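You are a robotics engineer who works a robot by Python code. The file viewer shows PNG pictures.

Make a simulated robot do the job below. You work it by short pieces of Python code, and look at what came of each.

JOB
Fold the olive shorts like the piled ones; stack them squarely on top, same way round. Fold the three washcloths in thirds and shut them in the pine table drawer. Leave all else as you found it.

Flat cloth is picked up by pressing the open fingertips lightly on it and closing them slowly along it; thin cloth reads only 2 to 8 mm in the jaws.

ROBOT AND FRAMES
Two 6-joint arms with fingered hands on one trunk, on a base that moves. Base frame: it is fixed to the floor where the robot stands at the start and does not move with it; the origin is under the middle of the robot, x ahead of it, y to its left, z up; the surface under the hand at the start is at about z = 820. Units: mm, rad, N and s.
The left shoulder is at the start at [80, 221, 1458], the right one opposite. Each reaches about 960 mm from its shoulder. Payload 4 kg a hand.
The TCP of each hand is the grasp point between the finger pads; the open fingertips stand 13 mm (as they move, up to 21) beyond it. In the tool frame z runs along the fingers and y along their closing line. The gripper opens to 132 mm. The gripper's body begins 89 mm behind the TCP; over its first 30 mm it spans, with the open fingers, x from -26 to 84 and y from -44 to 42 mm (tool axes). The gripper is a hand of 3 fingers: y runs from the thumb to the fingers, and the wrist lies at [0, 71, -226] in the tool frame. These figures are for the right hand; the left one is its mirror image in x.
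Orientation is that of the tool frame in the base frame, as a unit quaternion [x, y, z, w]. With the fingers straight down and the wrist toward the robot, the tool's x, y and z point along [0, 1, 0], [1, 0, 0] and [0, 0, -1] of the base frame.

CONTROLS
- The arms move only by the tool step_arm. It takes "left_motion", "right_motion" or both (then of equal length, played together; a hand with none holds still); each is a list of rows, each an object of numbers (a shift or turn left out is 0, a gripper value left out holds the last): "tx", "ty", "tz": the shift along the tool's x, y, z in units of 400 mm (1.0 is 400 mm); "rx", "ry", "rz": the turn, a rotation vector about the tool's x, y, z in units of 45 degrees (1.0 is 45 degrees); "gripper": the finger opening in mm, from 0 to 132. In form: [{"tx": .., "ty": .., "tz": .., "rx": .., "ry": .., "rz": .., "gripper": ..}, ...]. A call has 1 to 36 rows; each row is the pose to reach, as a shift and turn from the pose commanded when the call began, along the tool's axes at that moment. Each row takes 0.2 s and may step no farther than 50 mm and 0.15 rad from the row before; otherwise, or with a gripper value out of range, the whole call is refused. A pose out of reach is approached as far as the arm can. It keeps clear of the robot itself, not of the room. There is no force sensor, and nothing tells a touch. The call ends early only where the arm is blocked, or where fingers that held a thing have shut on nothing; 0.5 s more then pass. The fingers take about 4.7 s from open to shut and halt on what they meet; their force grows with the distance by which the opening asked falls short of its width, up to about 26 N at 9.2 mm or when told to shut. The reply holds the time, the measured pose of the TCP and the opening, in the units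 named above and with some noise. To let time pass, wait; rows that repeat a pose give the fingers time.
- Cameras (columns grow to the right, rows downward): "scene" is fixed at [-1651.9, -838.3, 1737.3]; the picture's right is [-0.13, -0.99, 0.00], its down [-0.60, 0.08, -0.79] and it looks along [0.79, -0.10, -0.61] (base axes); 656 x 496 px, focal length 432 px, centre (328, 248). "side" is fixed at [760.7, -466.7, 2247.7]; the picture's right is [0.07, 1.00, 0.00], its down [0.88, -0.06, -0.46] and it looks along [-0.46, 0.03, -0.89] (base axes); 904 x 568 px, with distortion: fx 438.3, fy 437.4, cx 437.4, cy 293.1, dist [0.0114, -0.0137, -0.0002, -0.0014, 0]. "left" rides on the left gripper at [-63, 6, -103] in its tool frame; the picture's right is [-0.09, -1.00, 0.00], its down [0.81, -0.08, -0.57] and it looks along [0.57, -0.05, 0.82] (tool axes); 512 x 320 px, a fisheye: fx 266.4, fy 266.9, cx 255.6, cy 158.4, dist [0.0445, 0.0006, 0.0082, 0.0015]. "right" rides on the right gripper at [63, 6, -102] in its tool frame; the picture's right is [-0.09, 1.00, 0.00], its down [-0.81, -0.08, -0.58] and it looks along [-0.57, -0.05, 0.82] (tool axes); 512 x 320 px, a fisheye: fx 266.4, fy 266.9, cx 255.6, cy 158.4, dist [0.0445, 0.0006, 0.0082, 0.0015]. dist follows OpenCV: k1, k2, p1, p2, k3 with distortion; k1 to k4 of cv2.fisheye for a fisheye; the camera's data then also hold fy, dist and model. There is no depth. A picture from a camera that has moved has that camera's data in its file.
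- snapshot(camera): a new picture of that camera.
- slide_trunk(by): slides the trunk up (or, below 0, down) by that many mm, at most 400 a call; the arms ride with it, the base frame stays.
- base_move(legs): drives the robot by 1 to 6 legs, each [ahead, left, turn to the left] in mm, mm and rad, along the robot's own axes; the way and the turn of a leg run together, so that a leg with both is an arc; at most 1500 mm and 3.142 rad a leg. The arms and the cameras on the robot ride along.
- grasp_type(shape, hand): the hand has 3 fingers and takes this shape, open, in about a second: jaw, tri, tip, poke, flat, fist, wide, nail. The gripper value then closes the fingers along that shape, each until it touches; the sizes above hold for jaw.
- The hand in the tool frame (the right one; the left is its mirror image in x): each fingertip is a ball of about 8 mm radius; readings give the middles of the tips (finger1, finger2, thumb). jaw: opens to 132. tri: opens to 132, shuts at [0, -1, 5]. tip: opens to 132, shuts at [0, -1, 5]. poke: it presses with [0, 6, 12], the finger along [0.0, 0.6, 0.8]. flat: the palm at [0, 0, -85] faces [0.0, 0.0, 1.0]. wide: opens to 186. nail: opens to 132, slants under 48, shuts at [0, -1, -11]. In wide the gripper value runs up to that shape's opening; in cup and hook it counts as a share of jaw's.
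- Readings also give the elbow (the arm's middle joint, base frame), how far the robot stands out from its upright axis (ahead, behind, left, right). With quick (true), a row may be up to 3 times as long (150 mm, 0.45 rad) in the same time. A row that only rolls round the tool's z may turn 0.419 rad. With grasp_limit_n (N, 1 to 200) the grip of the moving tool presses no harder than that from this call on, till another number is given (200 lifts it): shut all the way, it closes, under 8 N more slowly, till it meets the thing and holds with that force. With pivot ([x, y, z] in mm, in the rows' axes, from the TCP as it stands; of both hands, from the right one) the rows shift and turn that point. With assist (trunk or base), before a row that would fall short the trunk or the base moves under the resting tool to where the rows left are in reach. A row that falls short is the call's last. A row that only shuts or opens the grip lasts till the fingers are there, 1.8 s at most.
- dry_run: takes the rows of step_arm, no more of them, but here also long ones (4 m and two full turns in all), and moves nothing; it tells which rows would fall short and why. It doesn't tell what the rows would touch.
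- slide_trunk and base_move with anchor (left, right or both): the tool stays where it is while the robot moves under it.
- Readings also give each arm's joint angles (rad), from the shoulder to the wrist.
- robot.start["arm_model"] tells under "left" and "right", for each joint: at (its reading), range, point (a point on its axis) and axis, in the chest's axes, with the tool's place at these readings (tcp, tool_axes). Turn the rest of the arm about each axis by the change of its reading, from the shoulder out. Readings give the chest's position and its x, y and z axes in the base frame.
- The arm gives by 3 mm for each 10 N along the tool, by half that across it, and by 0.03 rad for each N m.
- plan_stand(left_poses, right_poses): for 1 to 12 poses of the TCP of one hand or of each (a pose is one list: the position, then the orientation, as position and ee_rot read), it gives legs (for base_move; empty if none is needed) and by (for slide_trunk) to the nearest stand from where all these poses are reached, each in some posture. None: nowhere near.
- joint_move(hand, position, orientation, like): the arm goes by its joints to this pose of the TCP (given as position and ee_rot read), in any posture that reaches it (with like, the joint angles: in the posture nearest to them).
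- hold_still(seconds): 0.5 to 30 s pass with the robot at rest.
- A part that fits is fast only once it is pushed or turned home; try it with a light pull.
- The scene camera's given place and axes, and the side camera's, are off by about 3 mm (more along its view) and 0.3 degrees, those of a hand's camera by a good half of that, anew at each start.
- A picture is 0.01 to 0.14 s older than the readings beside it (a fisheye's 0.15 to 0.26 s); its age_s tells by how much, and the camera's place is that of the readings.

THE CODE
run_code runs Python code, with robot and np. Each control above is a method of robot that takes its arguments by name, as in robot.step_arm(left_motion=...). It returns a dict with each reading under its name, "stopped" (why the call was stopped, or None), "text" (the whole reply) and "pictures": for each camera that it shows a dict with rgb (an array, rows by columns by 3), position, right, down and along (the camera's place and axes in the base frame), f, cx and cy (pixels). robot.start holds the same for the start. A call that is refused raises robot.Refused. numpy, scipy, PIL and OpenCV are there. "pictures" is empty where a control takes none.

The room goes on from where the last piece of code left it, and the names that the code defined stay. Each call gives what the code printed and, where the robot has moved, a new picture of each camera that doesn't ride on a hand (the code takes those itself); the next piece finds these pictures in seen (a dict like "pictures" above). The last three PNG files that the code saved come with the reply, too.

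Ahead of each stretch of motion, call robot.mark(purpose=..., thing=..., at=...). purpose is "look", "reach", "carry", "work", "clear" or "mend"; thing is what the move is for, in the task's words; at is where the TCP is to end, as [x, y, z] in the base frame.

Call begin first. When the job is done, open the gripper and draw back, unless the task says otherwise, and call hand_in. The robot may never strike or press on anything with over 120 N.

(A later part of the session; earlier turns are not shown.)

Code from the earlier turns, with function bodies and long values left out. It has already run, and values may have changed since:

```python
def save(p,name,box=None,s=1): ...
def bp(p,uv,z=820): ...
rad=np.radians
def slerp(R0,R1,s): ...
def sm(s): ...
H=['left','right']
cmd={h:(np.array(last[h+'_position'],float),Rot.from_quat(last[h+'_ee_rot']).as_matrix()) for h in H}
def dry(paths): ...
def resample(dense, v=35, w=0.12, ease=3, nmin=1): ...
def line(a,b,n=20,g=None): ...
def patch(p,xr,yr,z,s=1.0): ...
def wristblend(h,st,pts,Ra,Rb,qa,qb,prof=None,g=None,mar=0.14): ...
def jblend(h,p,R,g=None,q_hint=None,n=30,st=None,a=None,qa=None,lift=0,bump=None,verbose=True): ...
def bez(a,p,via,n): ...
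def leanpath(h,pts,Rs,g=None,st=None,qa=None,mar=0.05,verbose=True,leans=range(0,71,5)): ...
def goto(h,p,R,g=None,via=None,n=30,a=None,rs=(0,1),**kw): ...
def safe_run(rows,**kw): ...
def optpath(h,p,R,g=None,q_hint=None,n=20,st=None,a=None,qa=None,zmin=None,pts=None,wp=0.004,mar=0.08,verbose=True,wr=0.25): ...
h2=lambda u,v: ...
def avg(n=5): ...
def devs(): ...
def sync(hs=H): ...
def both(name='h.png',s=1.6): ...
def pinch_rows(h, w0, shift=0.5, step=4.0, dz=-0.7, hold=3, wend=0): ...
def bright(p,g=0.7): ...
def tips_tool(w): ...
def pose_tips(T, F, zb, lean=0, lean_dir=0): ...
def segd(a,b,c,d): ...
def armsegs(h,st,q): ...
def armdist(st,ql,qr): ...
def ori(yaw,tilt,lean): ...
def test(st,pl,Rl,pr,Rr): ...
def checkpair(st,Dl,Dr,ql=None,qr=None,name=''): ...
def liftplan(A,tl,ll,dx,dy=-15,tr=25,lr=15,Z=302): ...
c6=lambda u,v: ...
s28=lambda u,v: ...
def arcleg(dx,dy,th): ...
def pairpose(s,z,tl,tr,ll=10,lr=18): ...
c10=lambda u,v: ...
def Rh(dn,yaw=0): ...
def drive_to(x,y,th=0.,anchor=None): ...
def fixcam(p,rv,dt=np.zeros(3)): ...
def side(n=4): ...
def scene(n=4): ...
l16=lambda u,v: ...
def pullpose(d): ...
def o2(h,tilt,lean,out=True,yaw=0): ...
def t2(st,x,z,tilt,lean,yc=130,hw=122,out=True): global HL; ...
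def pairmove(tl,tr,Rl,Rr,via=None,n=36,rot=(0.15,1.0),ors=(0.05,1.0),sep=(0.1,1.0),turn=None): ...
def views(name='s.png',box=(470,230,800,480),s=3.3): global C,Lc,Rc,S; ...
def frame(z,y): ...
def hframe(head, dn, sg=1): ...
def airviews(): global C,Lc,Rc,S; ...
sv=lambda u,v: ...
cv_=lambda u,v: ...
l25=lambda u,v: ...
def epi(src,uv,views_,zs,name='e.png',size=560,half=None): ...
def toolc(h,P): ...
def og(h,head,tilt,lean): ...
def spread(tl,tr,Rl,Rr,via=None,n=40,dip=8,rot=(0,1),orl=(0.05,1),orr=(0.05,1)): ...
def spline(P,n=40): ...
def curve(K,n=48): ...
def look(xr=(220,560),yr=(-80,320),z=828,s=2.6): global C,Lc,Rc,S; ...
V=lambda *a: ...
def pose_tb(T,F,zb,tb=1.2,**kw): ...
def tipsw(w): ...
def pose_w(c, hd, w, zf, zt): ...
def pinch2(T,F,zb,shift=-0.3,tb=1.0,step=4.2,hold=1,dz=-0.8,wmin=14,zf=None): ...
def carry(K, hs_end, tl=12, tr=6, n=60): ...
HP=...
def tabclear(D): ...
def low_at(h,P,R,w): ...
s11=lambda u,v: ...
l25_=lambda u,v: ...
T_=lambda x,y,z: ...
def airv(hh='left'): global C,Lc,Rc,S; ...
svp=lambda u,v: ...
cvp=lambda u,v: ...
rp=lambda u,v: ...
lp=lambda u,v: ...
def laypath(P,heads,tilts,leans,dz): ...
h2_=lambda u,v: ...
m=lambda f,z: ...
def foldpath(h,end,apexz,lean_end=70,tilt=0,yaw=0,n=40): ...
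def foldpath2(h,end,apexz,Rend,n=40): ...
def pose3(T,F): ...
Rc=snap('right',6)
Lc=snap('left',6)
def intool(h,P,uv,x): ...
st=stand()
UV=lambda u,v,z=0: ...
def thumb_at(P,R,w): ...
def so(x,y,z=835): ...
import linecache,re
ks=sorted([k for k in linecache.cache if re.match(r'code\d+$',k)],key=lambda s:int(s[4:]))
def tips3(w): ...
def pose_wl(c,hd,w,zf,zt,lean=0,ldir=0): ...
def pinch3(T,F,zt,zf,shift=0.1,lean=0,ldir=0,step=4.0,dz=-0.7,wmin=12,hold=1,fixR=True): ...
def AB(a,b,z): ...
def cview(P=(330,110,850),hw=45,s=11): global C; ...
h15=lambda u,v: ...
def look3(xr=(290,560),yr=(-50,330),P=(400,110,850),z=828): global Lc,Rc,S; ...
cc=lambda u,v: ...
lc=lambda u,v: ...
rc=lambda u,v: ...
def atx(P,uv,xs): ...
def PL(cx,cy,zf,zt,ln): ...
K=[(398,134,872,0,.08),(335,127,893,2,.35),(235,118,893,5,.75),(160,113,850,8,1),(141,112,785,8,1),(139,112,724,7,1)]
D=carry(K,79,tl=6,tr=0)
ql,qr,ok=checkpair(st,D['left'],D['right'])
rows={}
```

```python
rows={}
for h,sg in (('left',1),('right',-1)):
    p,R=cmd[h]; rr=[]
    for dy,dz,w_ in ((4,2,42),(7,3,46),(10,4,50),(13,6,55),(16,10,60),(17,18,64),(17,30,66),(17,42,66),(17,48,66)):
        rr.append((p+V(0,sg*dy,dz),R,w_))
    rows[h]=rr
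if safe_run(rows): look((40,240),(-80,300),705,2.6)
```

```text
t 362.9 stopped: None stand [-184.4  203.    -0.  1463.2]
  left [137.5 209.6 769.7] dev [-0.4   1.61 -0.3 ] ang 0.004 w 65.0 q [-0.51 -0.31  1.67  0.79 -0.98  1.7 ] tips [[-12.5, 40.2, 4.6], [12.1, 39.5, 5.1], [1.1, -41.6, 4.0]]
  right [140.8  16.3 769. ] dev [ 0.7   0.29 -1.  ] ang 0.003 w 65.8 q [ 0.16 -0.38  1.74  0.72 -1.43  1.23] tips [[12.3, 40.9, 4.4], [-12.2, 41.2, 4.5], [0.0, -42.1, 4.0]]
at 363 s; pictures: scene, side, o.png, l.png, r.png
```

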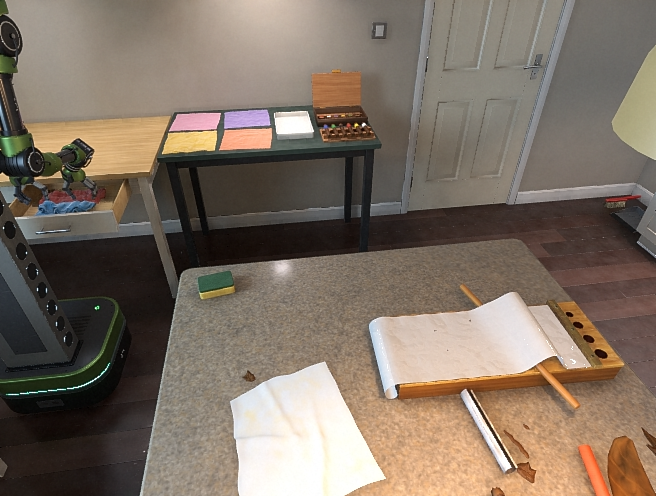

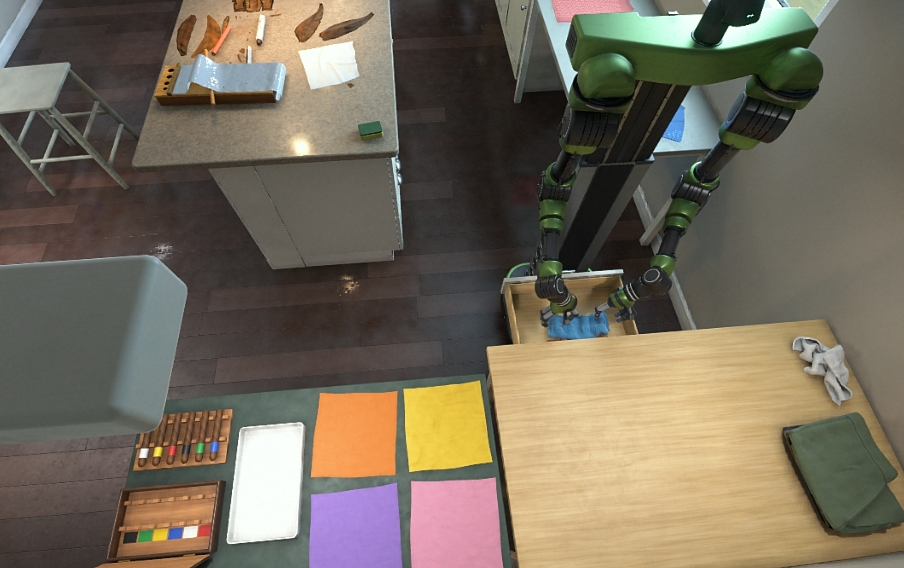

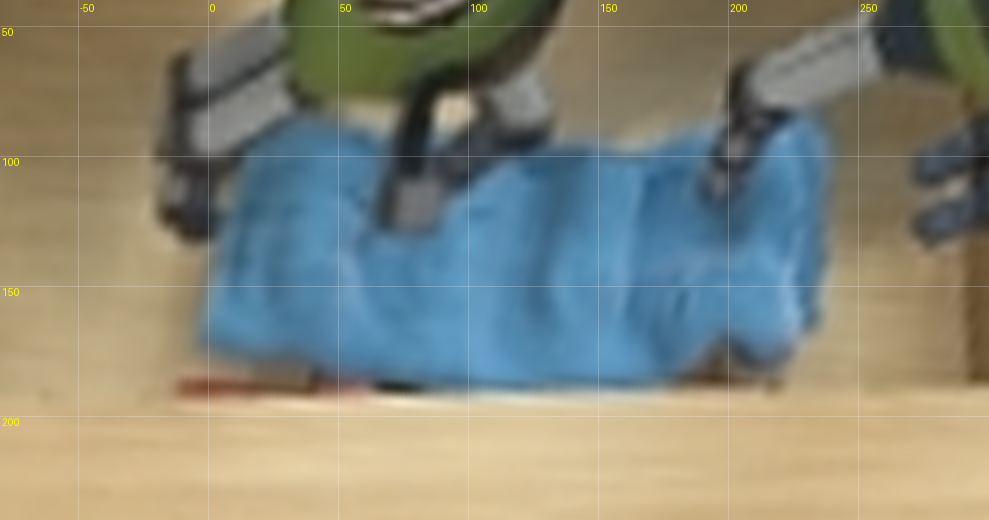

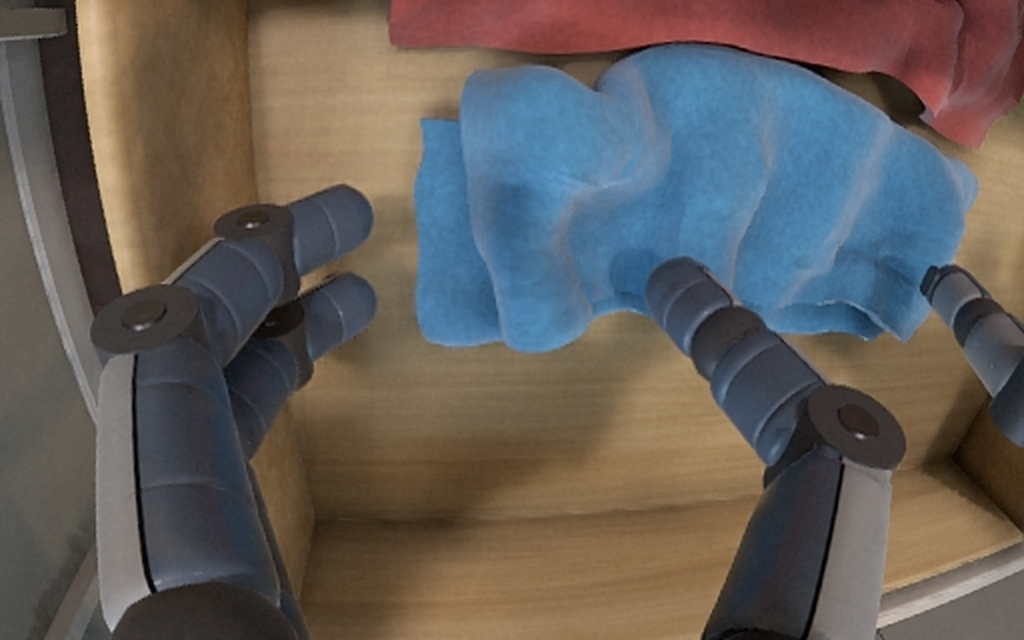

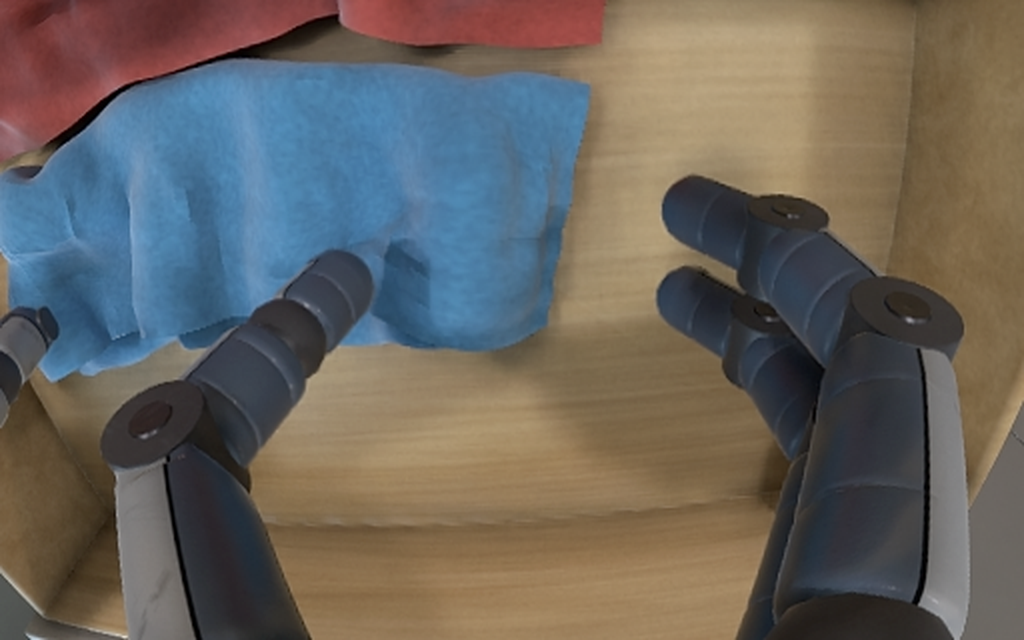

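```python
for nm,uv in (('foot far',(422,120)),('foot mid',(416,220)),('foot near',(425,335)),('flap far',(463,95)),('flap mid',(470,210)),('flap near',(505,340)),('crest',(560,200))):
    print('L',nm,[bp(Lc,h2_(*uv),z).round().tolist() for z in (704,712,725)])
for nm,uv in (('far',(590,85)),('mid',(570,200)),('near',(548,320)),('crest',(460,230)),('near edge',(480,350))):
    print('R',nm,[bp(Rc,h2_(*uv),z).round().tolist() for z in (704,712,725)])
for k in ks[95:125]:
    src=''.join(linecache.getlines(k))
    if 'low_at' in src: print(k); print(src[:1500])
```

```text
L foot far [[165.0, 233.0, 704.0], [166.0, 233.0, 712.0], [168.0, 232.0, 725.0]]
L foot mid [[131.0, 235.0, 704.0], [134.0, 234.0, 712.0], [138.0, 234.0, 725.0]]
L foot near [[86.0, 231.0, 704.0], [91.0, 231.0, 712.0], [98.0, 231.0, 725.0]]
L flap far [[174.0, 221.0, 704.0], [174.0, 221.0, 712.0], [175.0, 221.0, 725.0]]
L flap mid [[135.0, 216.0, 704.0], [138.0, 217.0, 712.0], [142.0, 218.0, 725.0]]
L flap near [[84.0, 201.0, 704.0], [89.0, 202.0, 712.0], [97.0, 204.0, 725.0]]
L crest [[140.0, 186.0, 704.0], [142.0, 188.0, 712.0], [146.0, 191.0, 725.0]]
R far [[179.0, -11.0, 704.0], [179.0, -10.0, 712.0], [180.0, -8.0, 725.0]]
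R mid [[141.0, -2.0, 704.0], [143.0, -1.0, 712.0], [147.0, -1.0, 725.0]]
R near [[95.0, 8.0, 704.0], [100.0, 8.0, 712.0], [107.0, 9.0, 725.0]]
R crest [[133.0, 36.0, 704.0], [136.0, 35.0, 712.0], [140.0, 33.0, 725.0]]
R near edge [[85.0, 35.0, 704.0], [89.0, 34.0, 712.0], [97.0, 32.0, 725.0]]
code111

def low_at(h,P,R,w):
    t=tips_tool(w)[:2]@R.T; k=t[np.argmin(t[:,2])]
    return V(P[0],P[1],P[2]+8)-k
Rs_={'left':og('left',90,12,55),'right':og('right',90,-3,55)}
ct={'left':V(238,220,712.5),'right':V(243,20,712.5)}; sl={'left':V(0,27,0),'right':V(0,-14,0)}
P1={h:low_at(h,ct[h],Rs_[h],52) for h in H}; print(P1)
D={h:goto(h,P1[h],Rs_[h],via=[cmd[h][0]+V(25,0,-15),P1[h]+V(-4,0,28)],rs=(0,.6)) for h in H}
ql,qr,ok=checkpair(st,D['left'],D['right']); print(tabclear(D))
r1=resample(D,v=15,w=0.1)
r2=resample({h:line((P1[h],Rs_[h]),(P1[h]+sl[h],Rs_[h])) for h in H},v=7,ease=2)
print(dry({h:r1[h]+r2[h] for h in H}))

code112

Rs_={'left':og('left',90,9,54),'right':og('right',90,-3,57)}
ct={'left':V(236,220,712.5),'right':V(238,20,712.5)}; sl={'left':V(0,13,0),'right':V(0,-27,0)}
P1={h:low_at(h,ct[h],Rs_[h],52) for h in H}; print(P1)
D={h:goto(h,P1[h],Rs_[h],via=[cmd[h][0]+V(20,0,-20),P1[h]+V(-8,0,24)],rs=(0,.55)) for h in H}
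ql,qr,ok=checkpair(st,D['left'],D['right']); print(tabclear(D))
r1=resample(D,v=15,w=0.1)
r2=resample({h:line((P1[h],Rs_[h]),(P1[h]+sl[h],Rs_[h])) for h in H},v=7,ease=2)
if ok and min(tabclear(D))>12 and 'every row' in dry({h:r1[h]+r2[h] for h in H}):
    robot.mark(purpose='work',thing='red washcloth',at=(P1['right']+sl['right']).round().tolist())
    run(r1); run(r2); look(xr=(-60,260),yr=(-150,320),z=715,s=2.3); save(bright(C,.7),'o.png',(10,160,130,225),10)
at 363 s; pictures: none, as the robot has not moved
```

```python
ws=50
def endpose(h,fx,fy,zf,up=12,hd=None,ln=5):
    hd=(90 if h=='left' else -90) if hd is None else hd
    d=V(np.cos(rad(hd)),np.sin(rad(hd)),0); c=V(fx,fy,0)-d*(ws+16.5)/2
    return pose_wl(c[:2],hd,ws,zf,zf+up,ln,0)
A={'left':endpose('left',135,226,701.8),'right':endpose('right',134,11,704.5,hd=-97)}
B={'left':endpose('left',135,237,701.8),'right':endpose('right',137,-27,704.5,hd=-90)}
D={h:[(p_,slerp(cmd[h][1],A[h][1],min(1,i/18)),ws) for i,p_ in enumerate(bez(cmd[h][0],A[h][0],[cmd[h][0]*[1,0,1]+A[h][0]*[0,1,0],A[h][0]+V(0,0,30)],30))] for h in H}
E={h:line(A[h],B[h],20,ws) for h in H}
ql,qr,ok=checkpair(st,D['left']+E['left'],D['right']+E['right']); print(tabclear(D),tabclear(E))
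r1=resample(D,v=13,w=0.1,ease=2); r2=resample(E,v=7,ease=2)
print(dry({h:r1[h]+r2[h] for h in H}))
```

```text
errL 0.000 errR 0.000 marL [1.34 0.83 0.88 1.94 1.04 1.28] marR [1.52 0.75 0.8  1.97 0.49 1.73] dist 151
(np.float64(17.4), np.float64(118.9)) (np.float64(17.4), np.float64(118.9))
every row is in reach
left fingertips at the last pose, as now bent (base frame): [[147.0, 245.0, 711.0], [123.0, 245.0, 709.0], [135.0, 164.0, 723.0]]
right fingertips at the last pose, as now bent (base frame): [[150.0, -34.0, 713.0], [126.0, -34.0, 711.0], [138.0, 48.0, 725.0]]
at 363 s; pictures: scene, side
```

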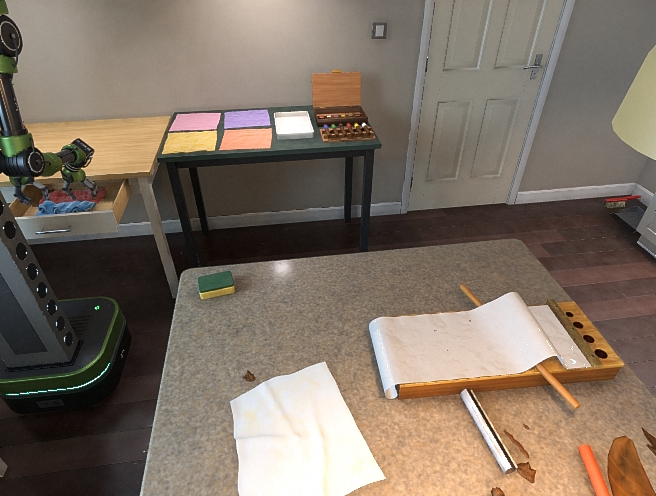

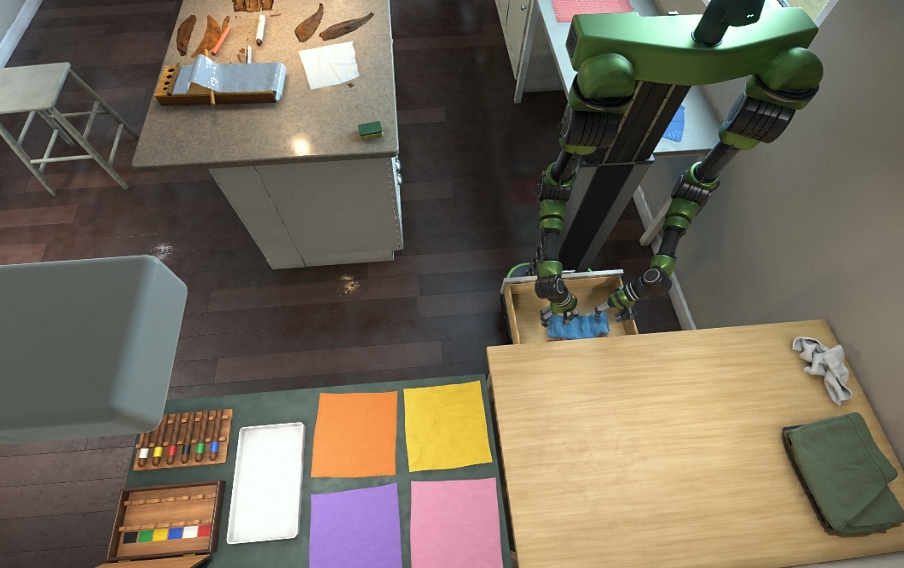

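```python
robot.mark(purpose='work',thing='blue washcloth: smooth it flat',at=[float(x) for x in B['right'][0]])
if safe_run(r1): look((40,240),(-80,300),705,2.6)
```

```text
t 364.6 stopped: None stand [-184.3  203.    -0.  1463.3]
  left [134.4 195.1 721.3] dev [-0.21  1.46  0.59] ang 0.003 w 50.4 q [-0.52 -0.24  1.45  0.92 -0.89  1.57] tips [[-12.3, 33.3, 4.7], [11.4, 33.4, 6.4], [0.2, -34.5, 4.6]]
  right [138.2  43.3 723.6] dev [0.65 0.14 0.19] ang 0.005 w 50.4 q [ 0.17 -0.34  1.53  0.89 -1.3   1.19] tips [[11.6, 33.9, 4.7], [-11.7, 33.3, 5.8], [0.2, -35.2, 3.8]]
at 365 s; pictures: scene, side, o.png, l.png, r.png
```

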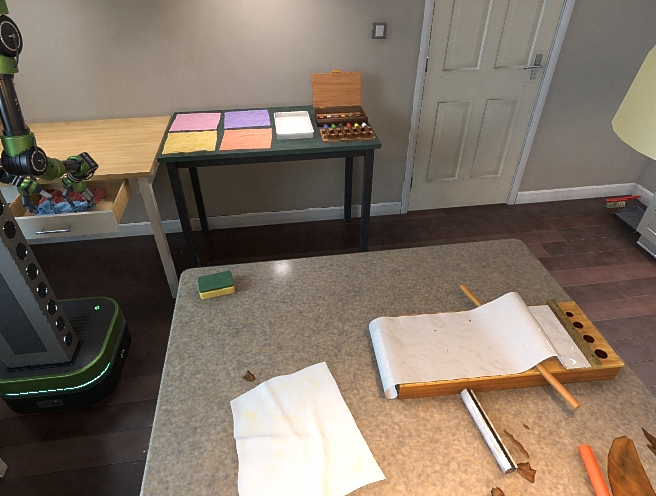

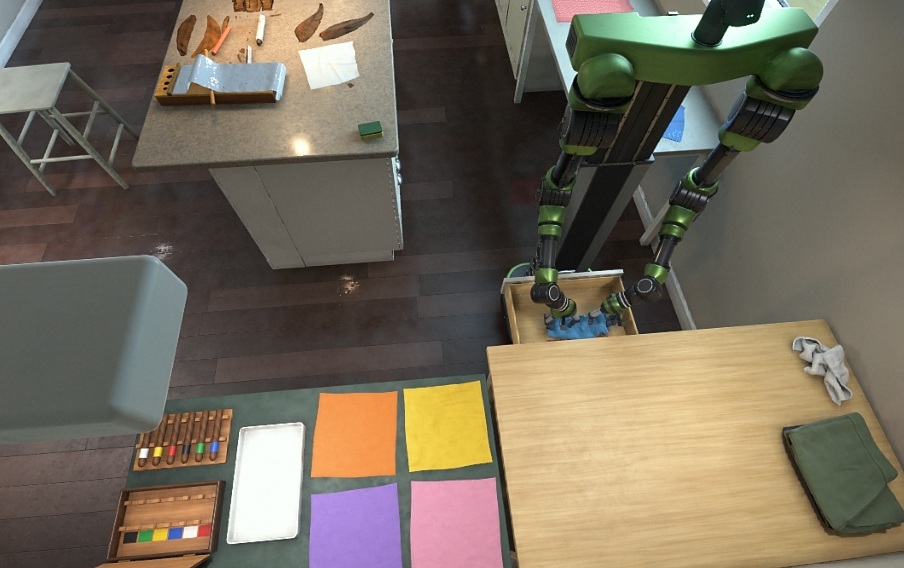

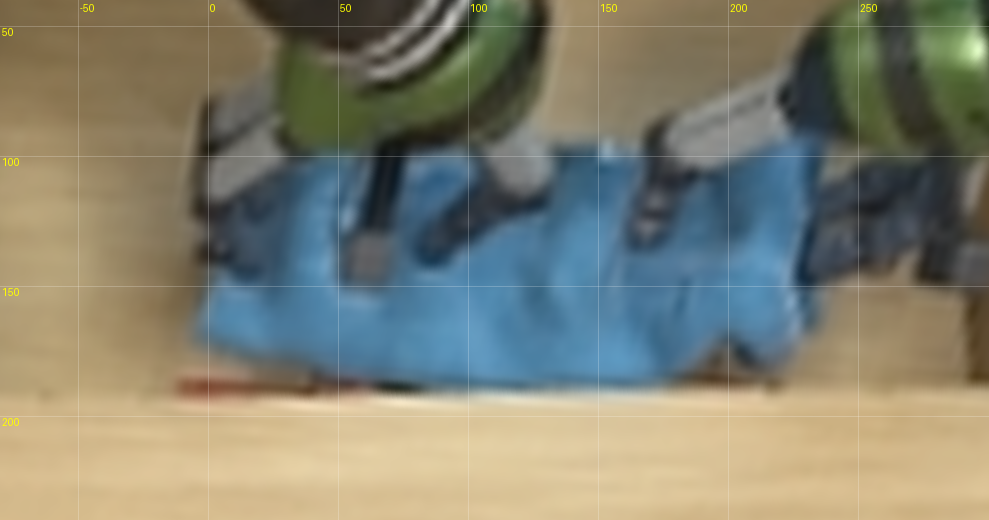

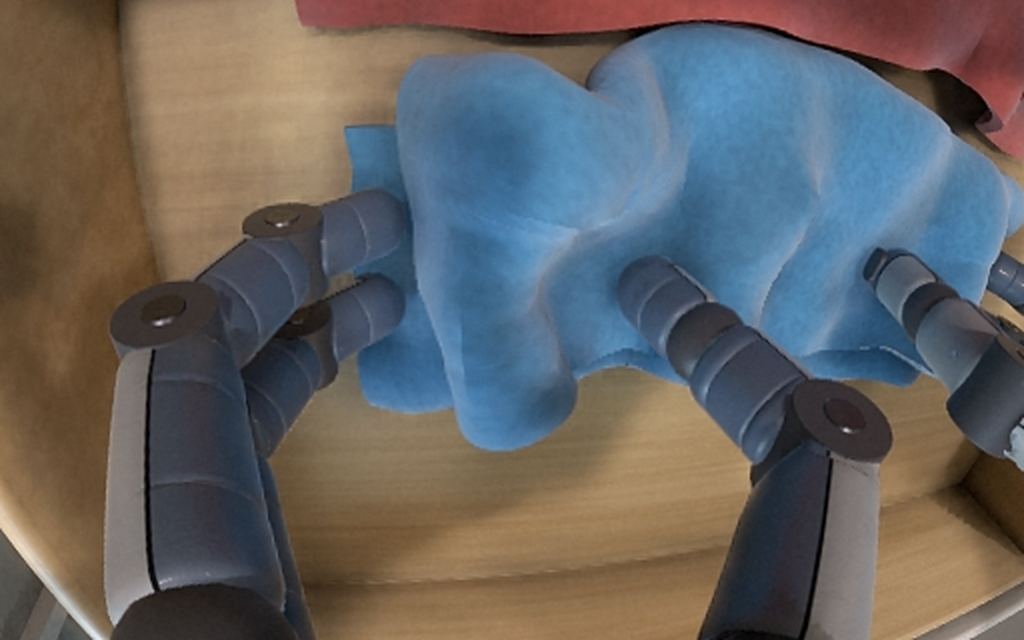

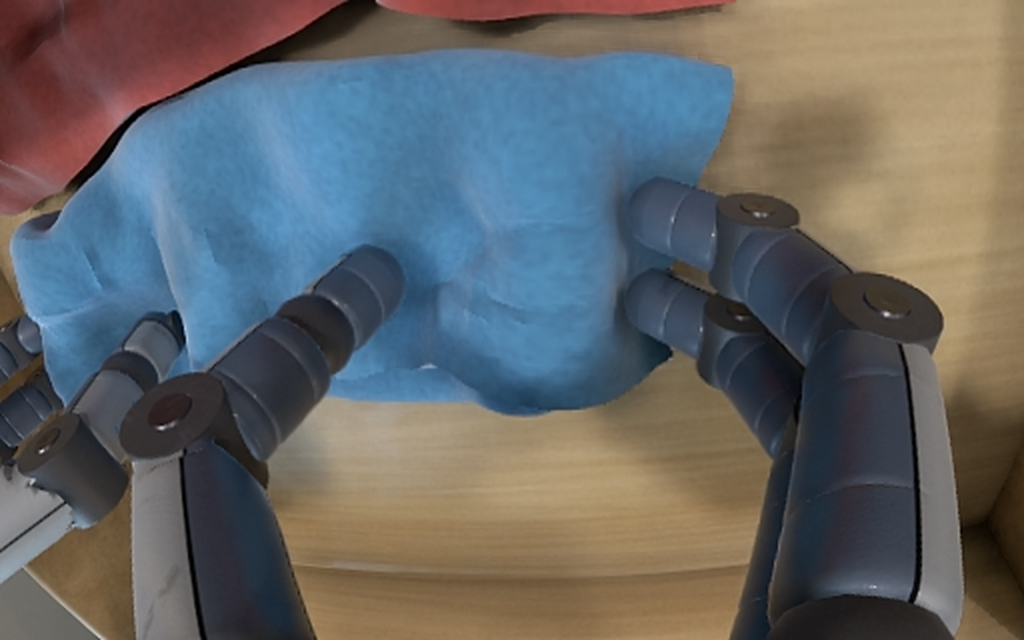

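```python
dn=V(0,0,-1.4)
E={h:line((A[h][0]+dn,A[h][1]),(B[h][0]+dn,B[h][1]),20,None) for h in H}
r2=resample(E,v=7,ease=2); rows={h:[E[h][0]]+r2[h] for h in H}
if safe_run(rows): look((40,240),(-80,300),705,2.6)
```

```text
t 366.6 stopped: None stand [-184.3  203.    -0.  1463.2]
  left [134.6 205.6 720.2] dev [-0.01  0.96  0.89] ang 0.003 w 50.7 q [-0.48 -0.25  1.46  0.93 -0.91  1.54] tips [[-12.8, 31.4, 4.9], [11.6, 32.7, 5.1], [0.2, -34.5, 4.6]]
  right [137.    6.1 721.4] dev [ 0.39  0.74 -0.61] ang 0.003 w 49.6 q [ 0.33 -0.28  1.49  0.81 -1.5   1.02] tips [[11.8, 32.7, 6.1], [-11.7, 33.3, 5.8], [0.2, -35.2, 3.8]]
at 367 s; pictures: scene, side, o.png, l.png, r.png
```

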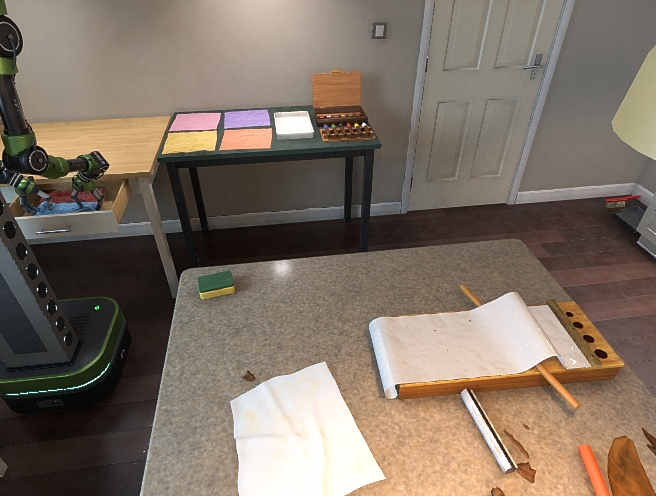

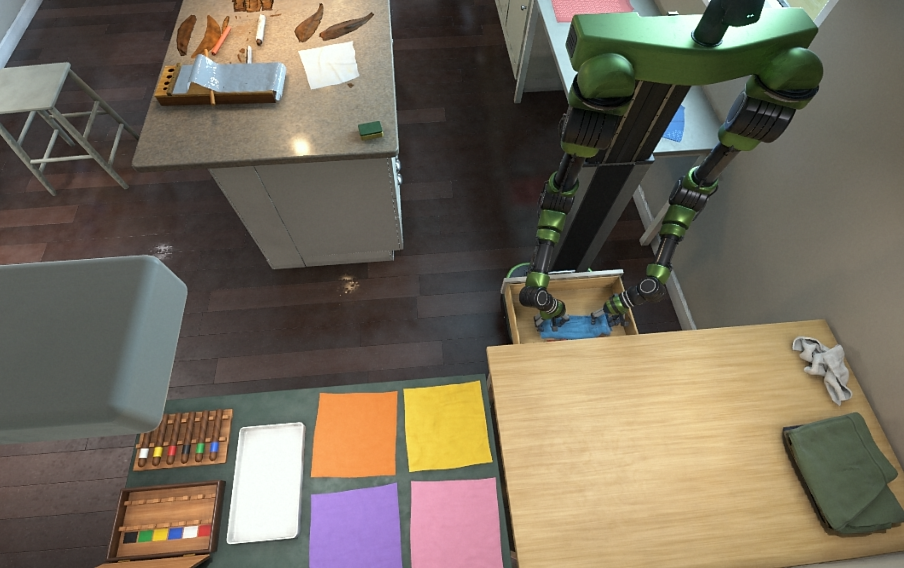

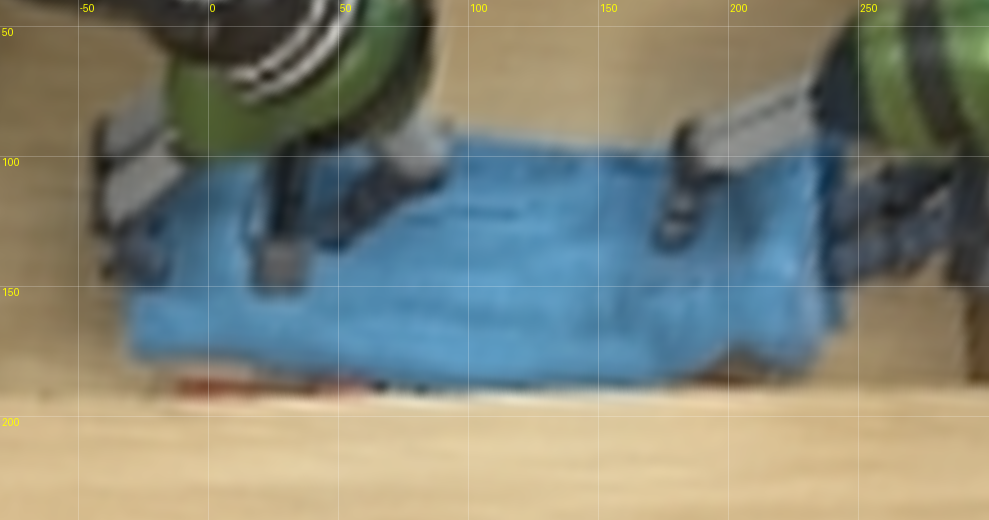

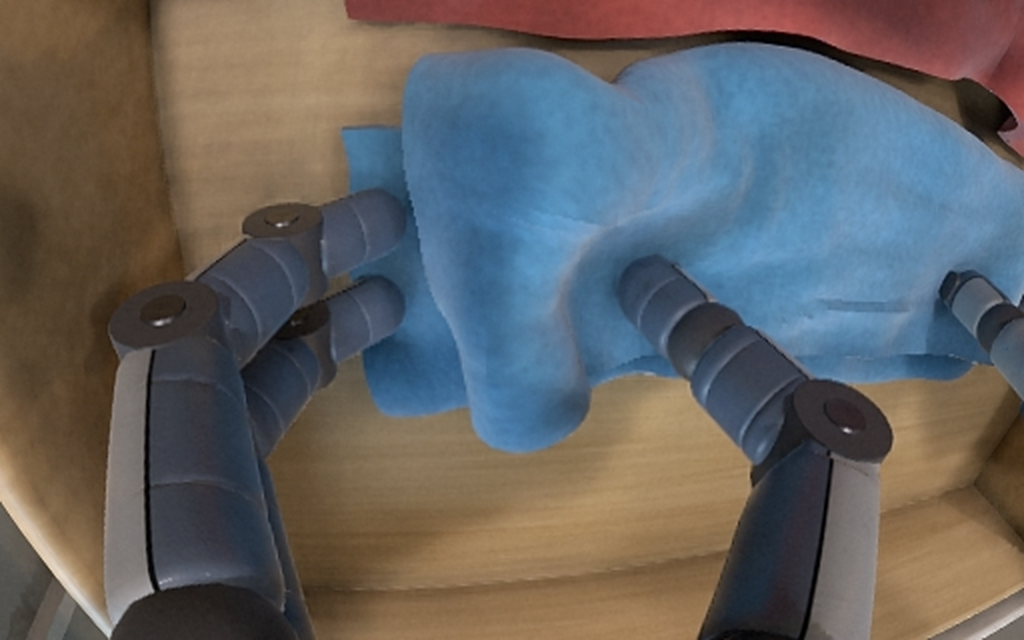

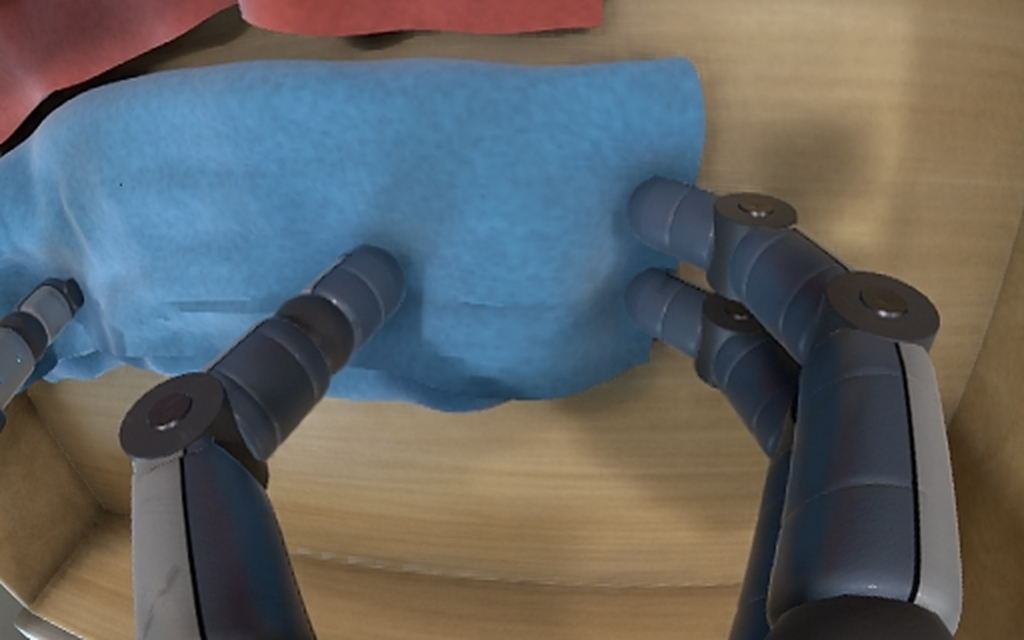

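```python
Lup=endpose('left',126,228,722,up=14); Ltop=endpose('left',124,216,728,up=14)
Rup=endpose('right',134,-22,720,up=6); Rpin=endpose('right',130,-14,705,up=0.5)
Dl=line(cmd['left'],Lup,10)+line(Lup,Ltop,10)[1:]; Dr=line(cmd['right'],Rup,8)+line(Rup,Rpin,12)[1:]
rows=resample({'left':Dl,'right':Dr},v=10,w=0.1,ease=1); print(len(rows['left']))
if safe_run(rows): look((40,240),(-80,300),705,2.6); cview((110,200,720),25,18)
```

```text
5
t 368.3 stopped: None stand [-184.3  203.    -0.  1463.3]
  left [123.1 184.9 747.9] dev [-0.51  1.12  0.02] ang 0.002 w 51.0 q [-0.55 -0.29  1.56  0.91 -0.89  1.64] tips [[-12.8, 31.4, 4.9], [11.6, 32.7, 5.1], [0.2, -34.5, 4.6]]
  right [131.5  19.5 720. ] dev [1.89 0.37 1.75] ang 0.008 w 48.7 q [ 0.13 -0.34  1.57  0.71 -1.31  1.19] tips [[11.8, 32.7, 6.1], [-11.7, 33.3, 5.8], [0.1, -32.4, 3.9]]
at 369 s; pictures: scene, side, l.png, r.png, c.png
```

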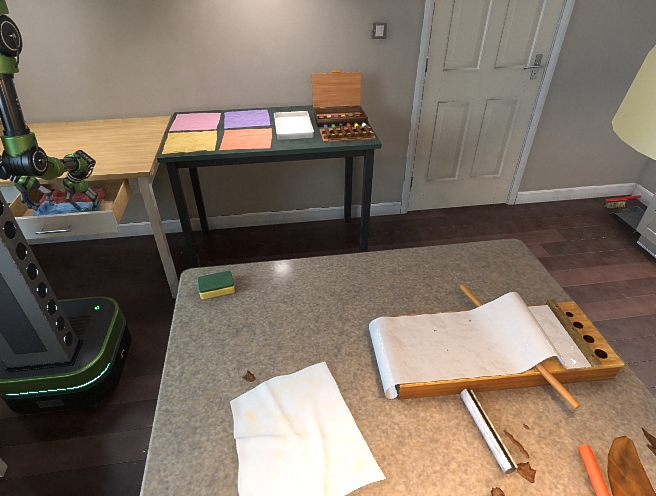

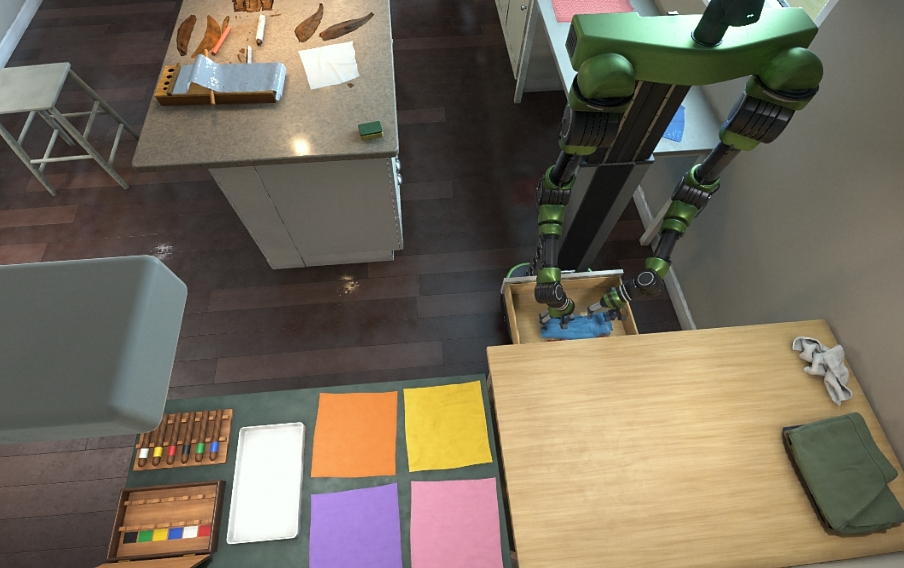

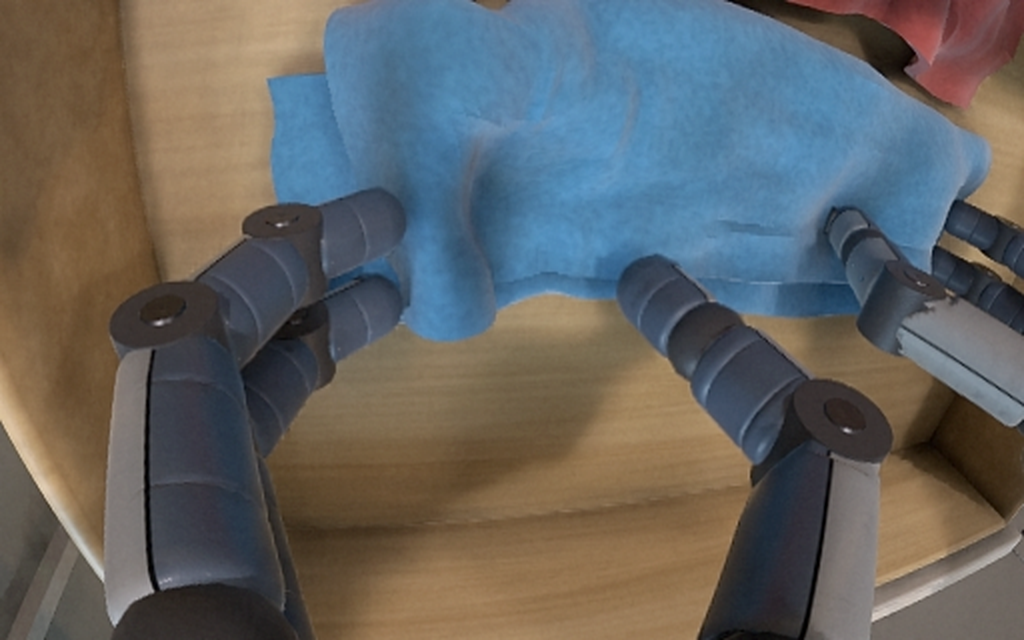

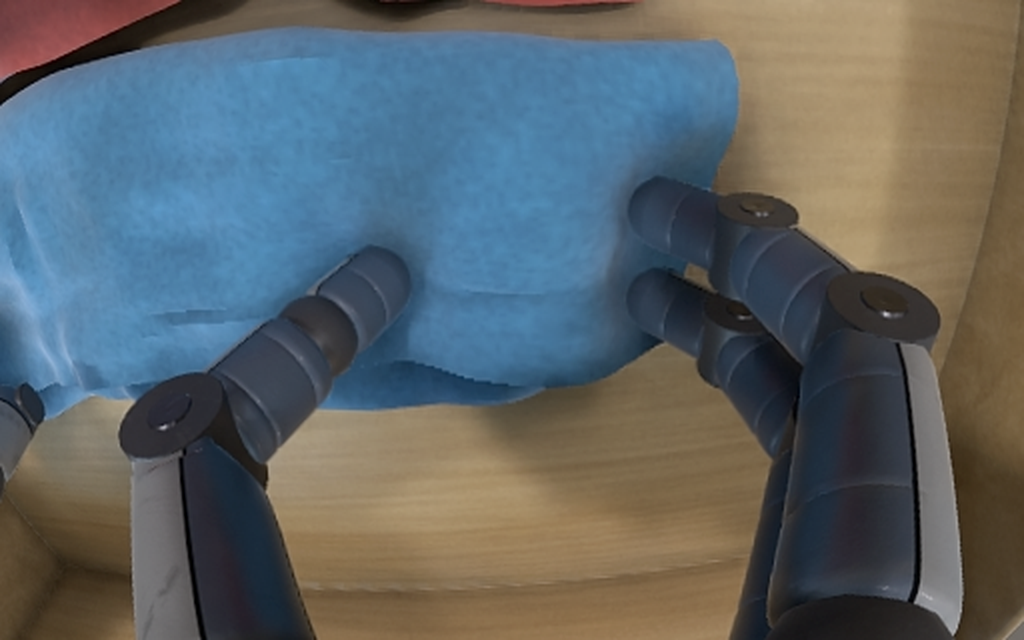

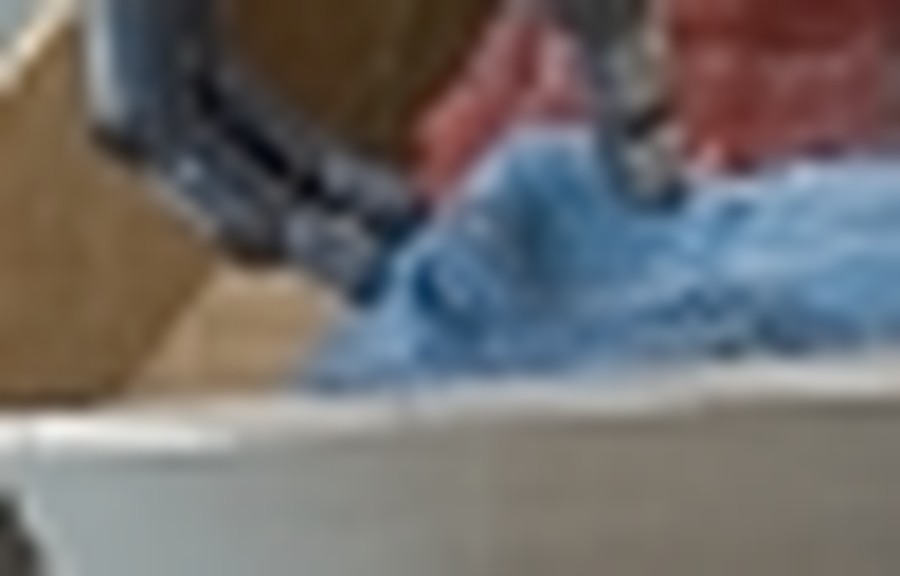

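```python
Ks=[(124,216,728),(124,208,720),(124,204,709),(124,205,705.2),(123.5,212,705),(123,220,705),(122.5,227,705),(122,233,705)]
rows=[endpose('left',x,y,z,up=14)+(None,) for x,y,z in Ks[1:]]
if safe_run({'left':rows}): look((40,240),(-80,300),705,2.6)
```

```text
t 370.9 stopped: None stand [-184.4  203.    -0.  1463.3]
  left [121.7 201.6 725.9] dev [0.09 0.82 1.02] ang 0.002 w 49.8 q [-0.5  -0.29  1.49  0.96 -0.89  1.52] tips [[-12.8, 31.4, 4.9], [12.5, 33.4, 6.4], [0.2, -34.5, 4.6]]
  right [131.   19.3 719.9] dev [1.39 0.17 1.65] ang 0.008 w 49.8 q [ 0.13 -0.35  1.57  0.71 -1.31  1.19] tips [[11.8, 32.7, 6.1], [-11.7, 33.3, 5.8], [0.8, -33.5, 4.0]]
at 371 s; pictures: scene, side, o.png, l.png, r.png
```

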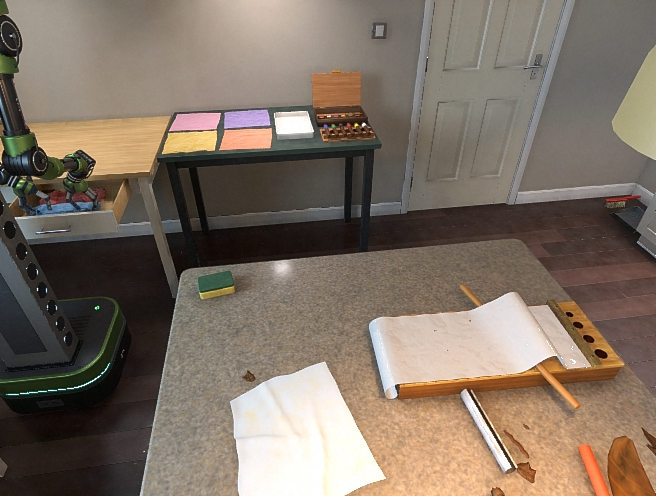

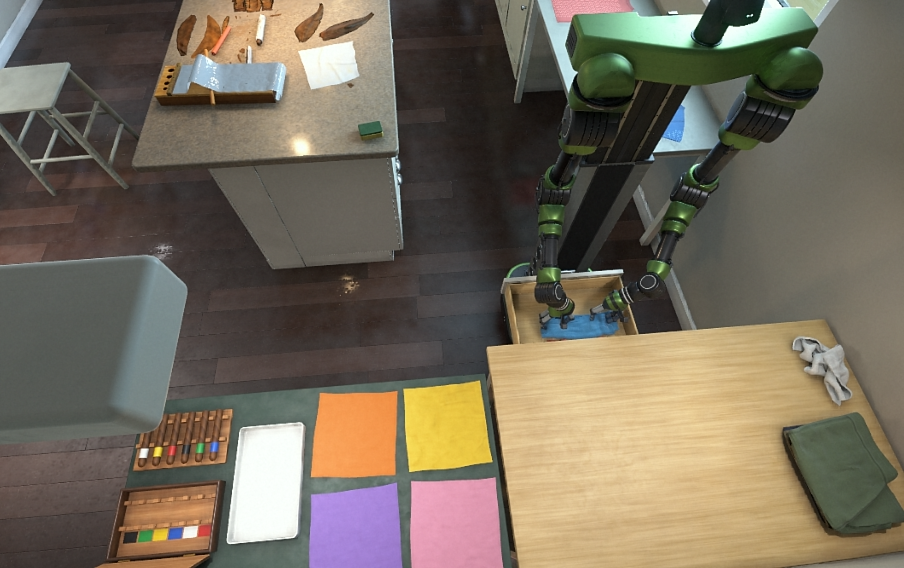

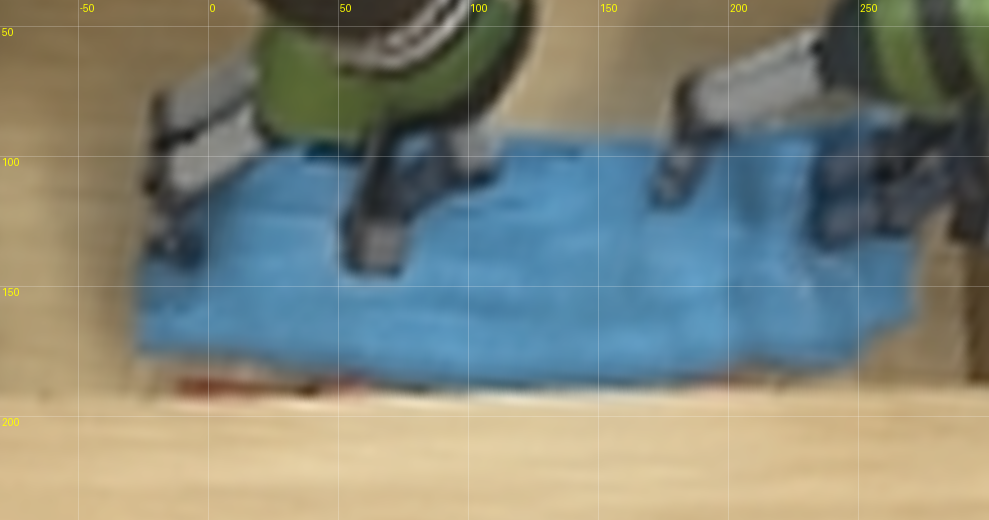

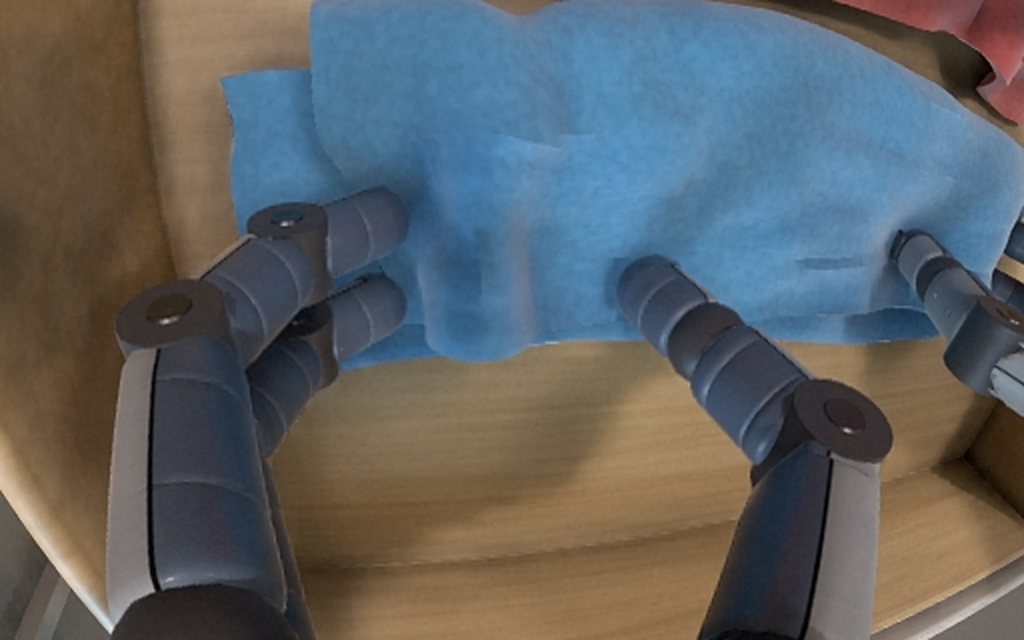

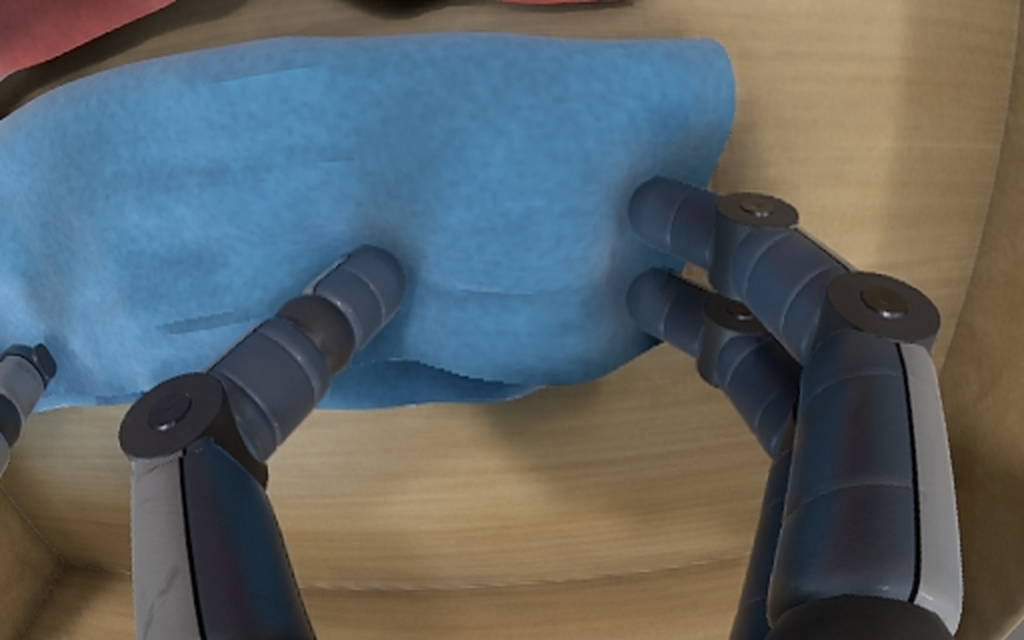

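```python
rows=[endpose('left',121,232,714,up=14)+(None,),endpose('left',117,227,728,up=14)+(None,),endpose('left',113,222,738,up=14)+(None,)]
if safe_run({'left':rows}):
    look((40,240),(100,300),710,4); cview((100,220,715),18,26); save(bright(Lc,.8),'l.png',(110,40,330,190),4.5)
```

```text
t 372.1 stopped: None stand [-184.4  203.    -0.  1463.2]
  left [112.1 191.3 758.3] dev [-0.51  1.52  0.42] ang 0.002 w 51.0 q [-0.56 -0.33  1.63  0.9  -0.9   1.66] tips [[-12.8, 34.2, 5.8], [12.2, 33.2, 5.2], [0.2, -34.5, 4.6]]
  right [131.1  19.3 720. ] dev [1.49 0.17 1.75] ang 0.008 w 49.8 q [ 0.13 -0.35  1.57  0.71 -1.31  1.19] tips [[11.8, 32.7, 6.1], [-11.7, 33.3, 5.8], [0.8, -33.5, 4.0]]
at 372 s; pictures: scene, side, r.png, c.png, l.png
```

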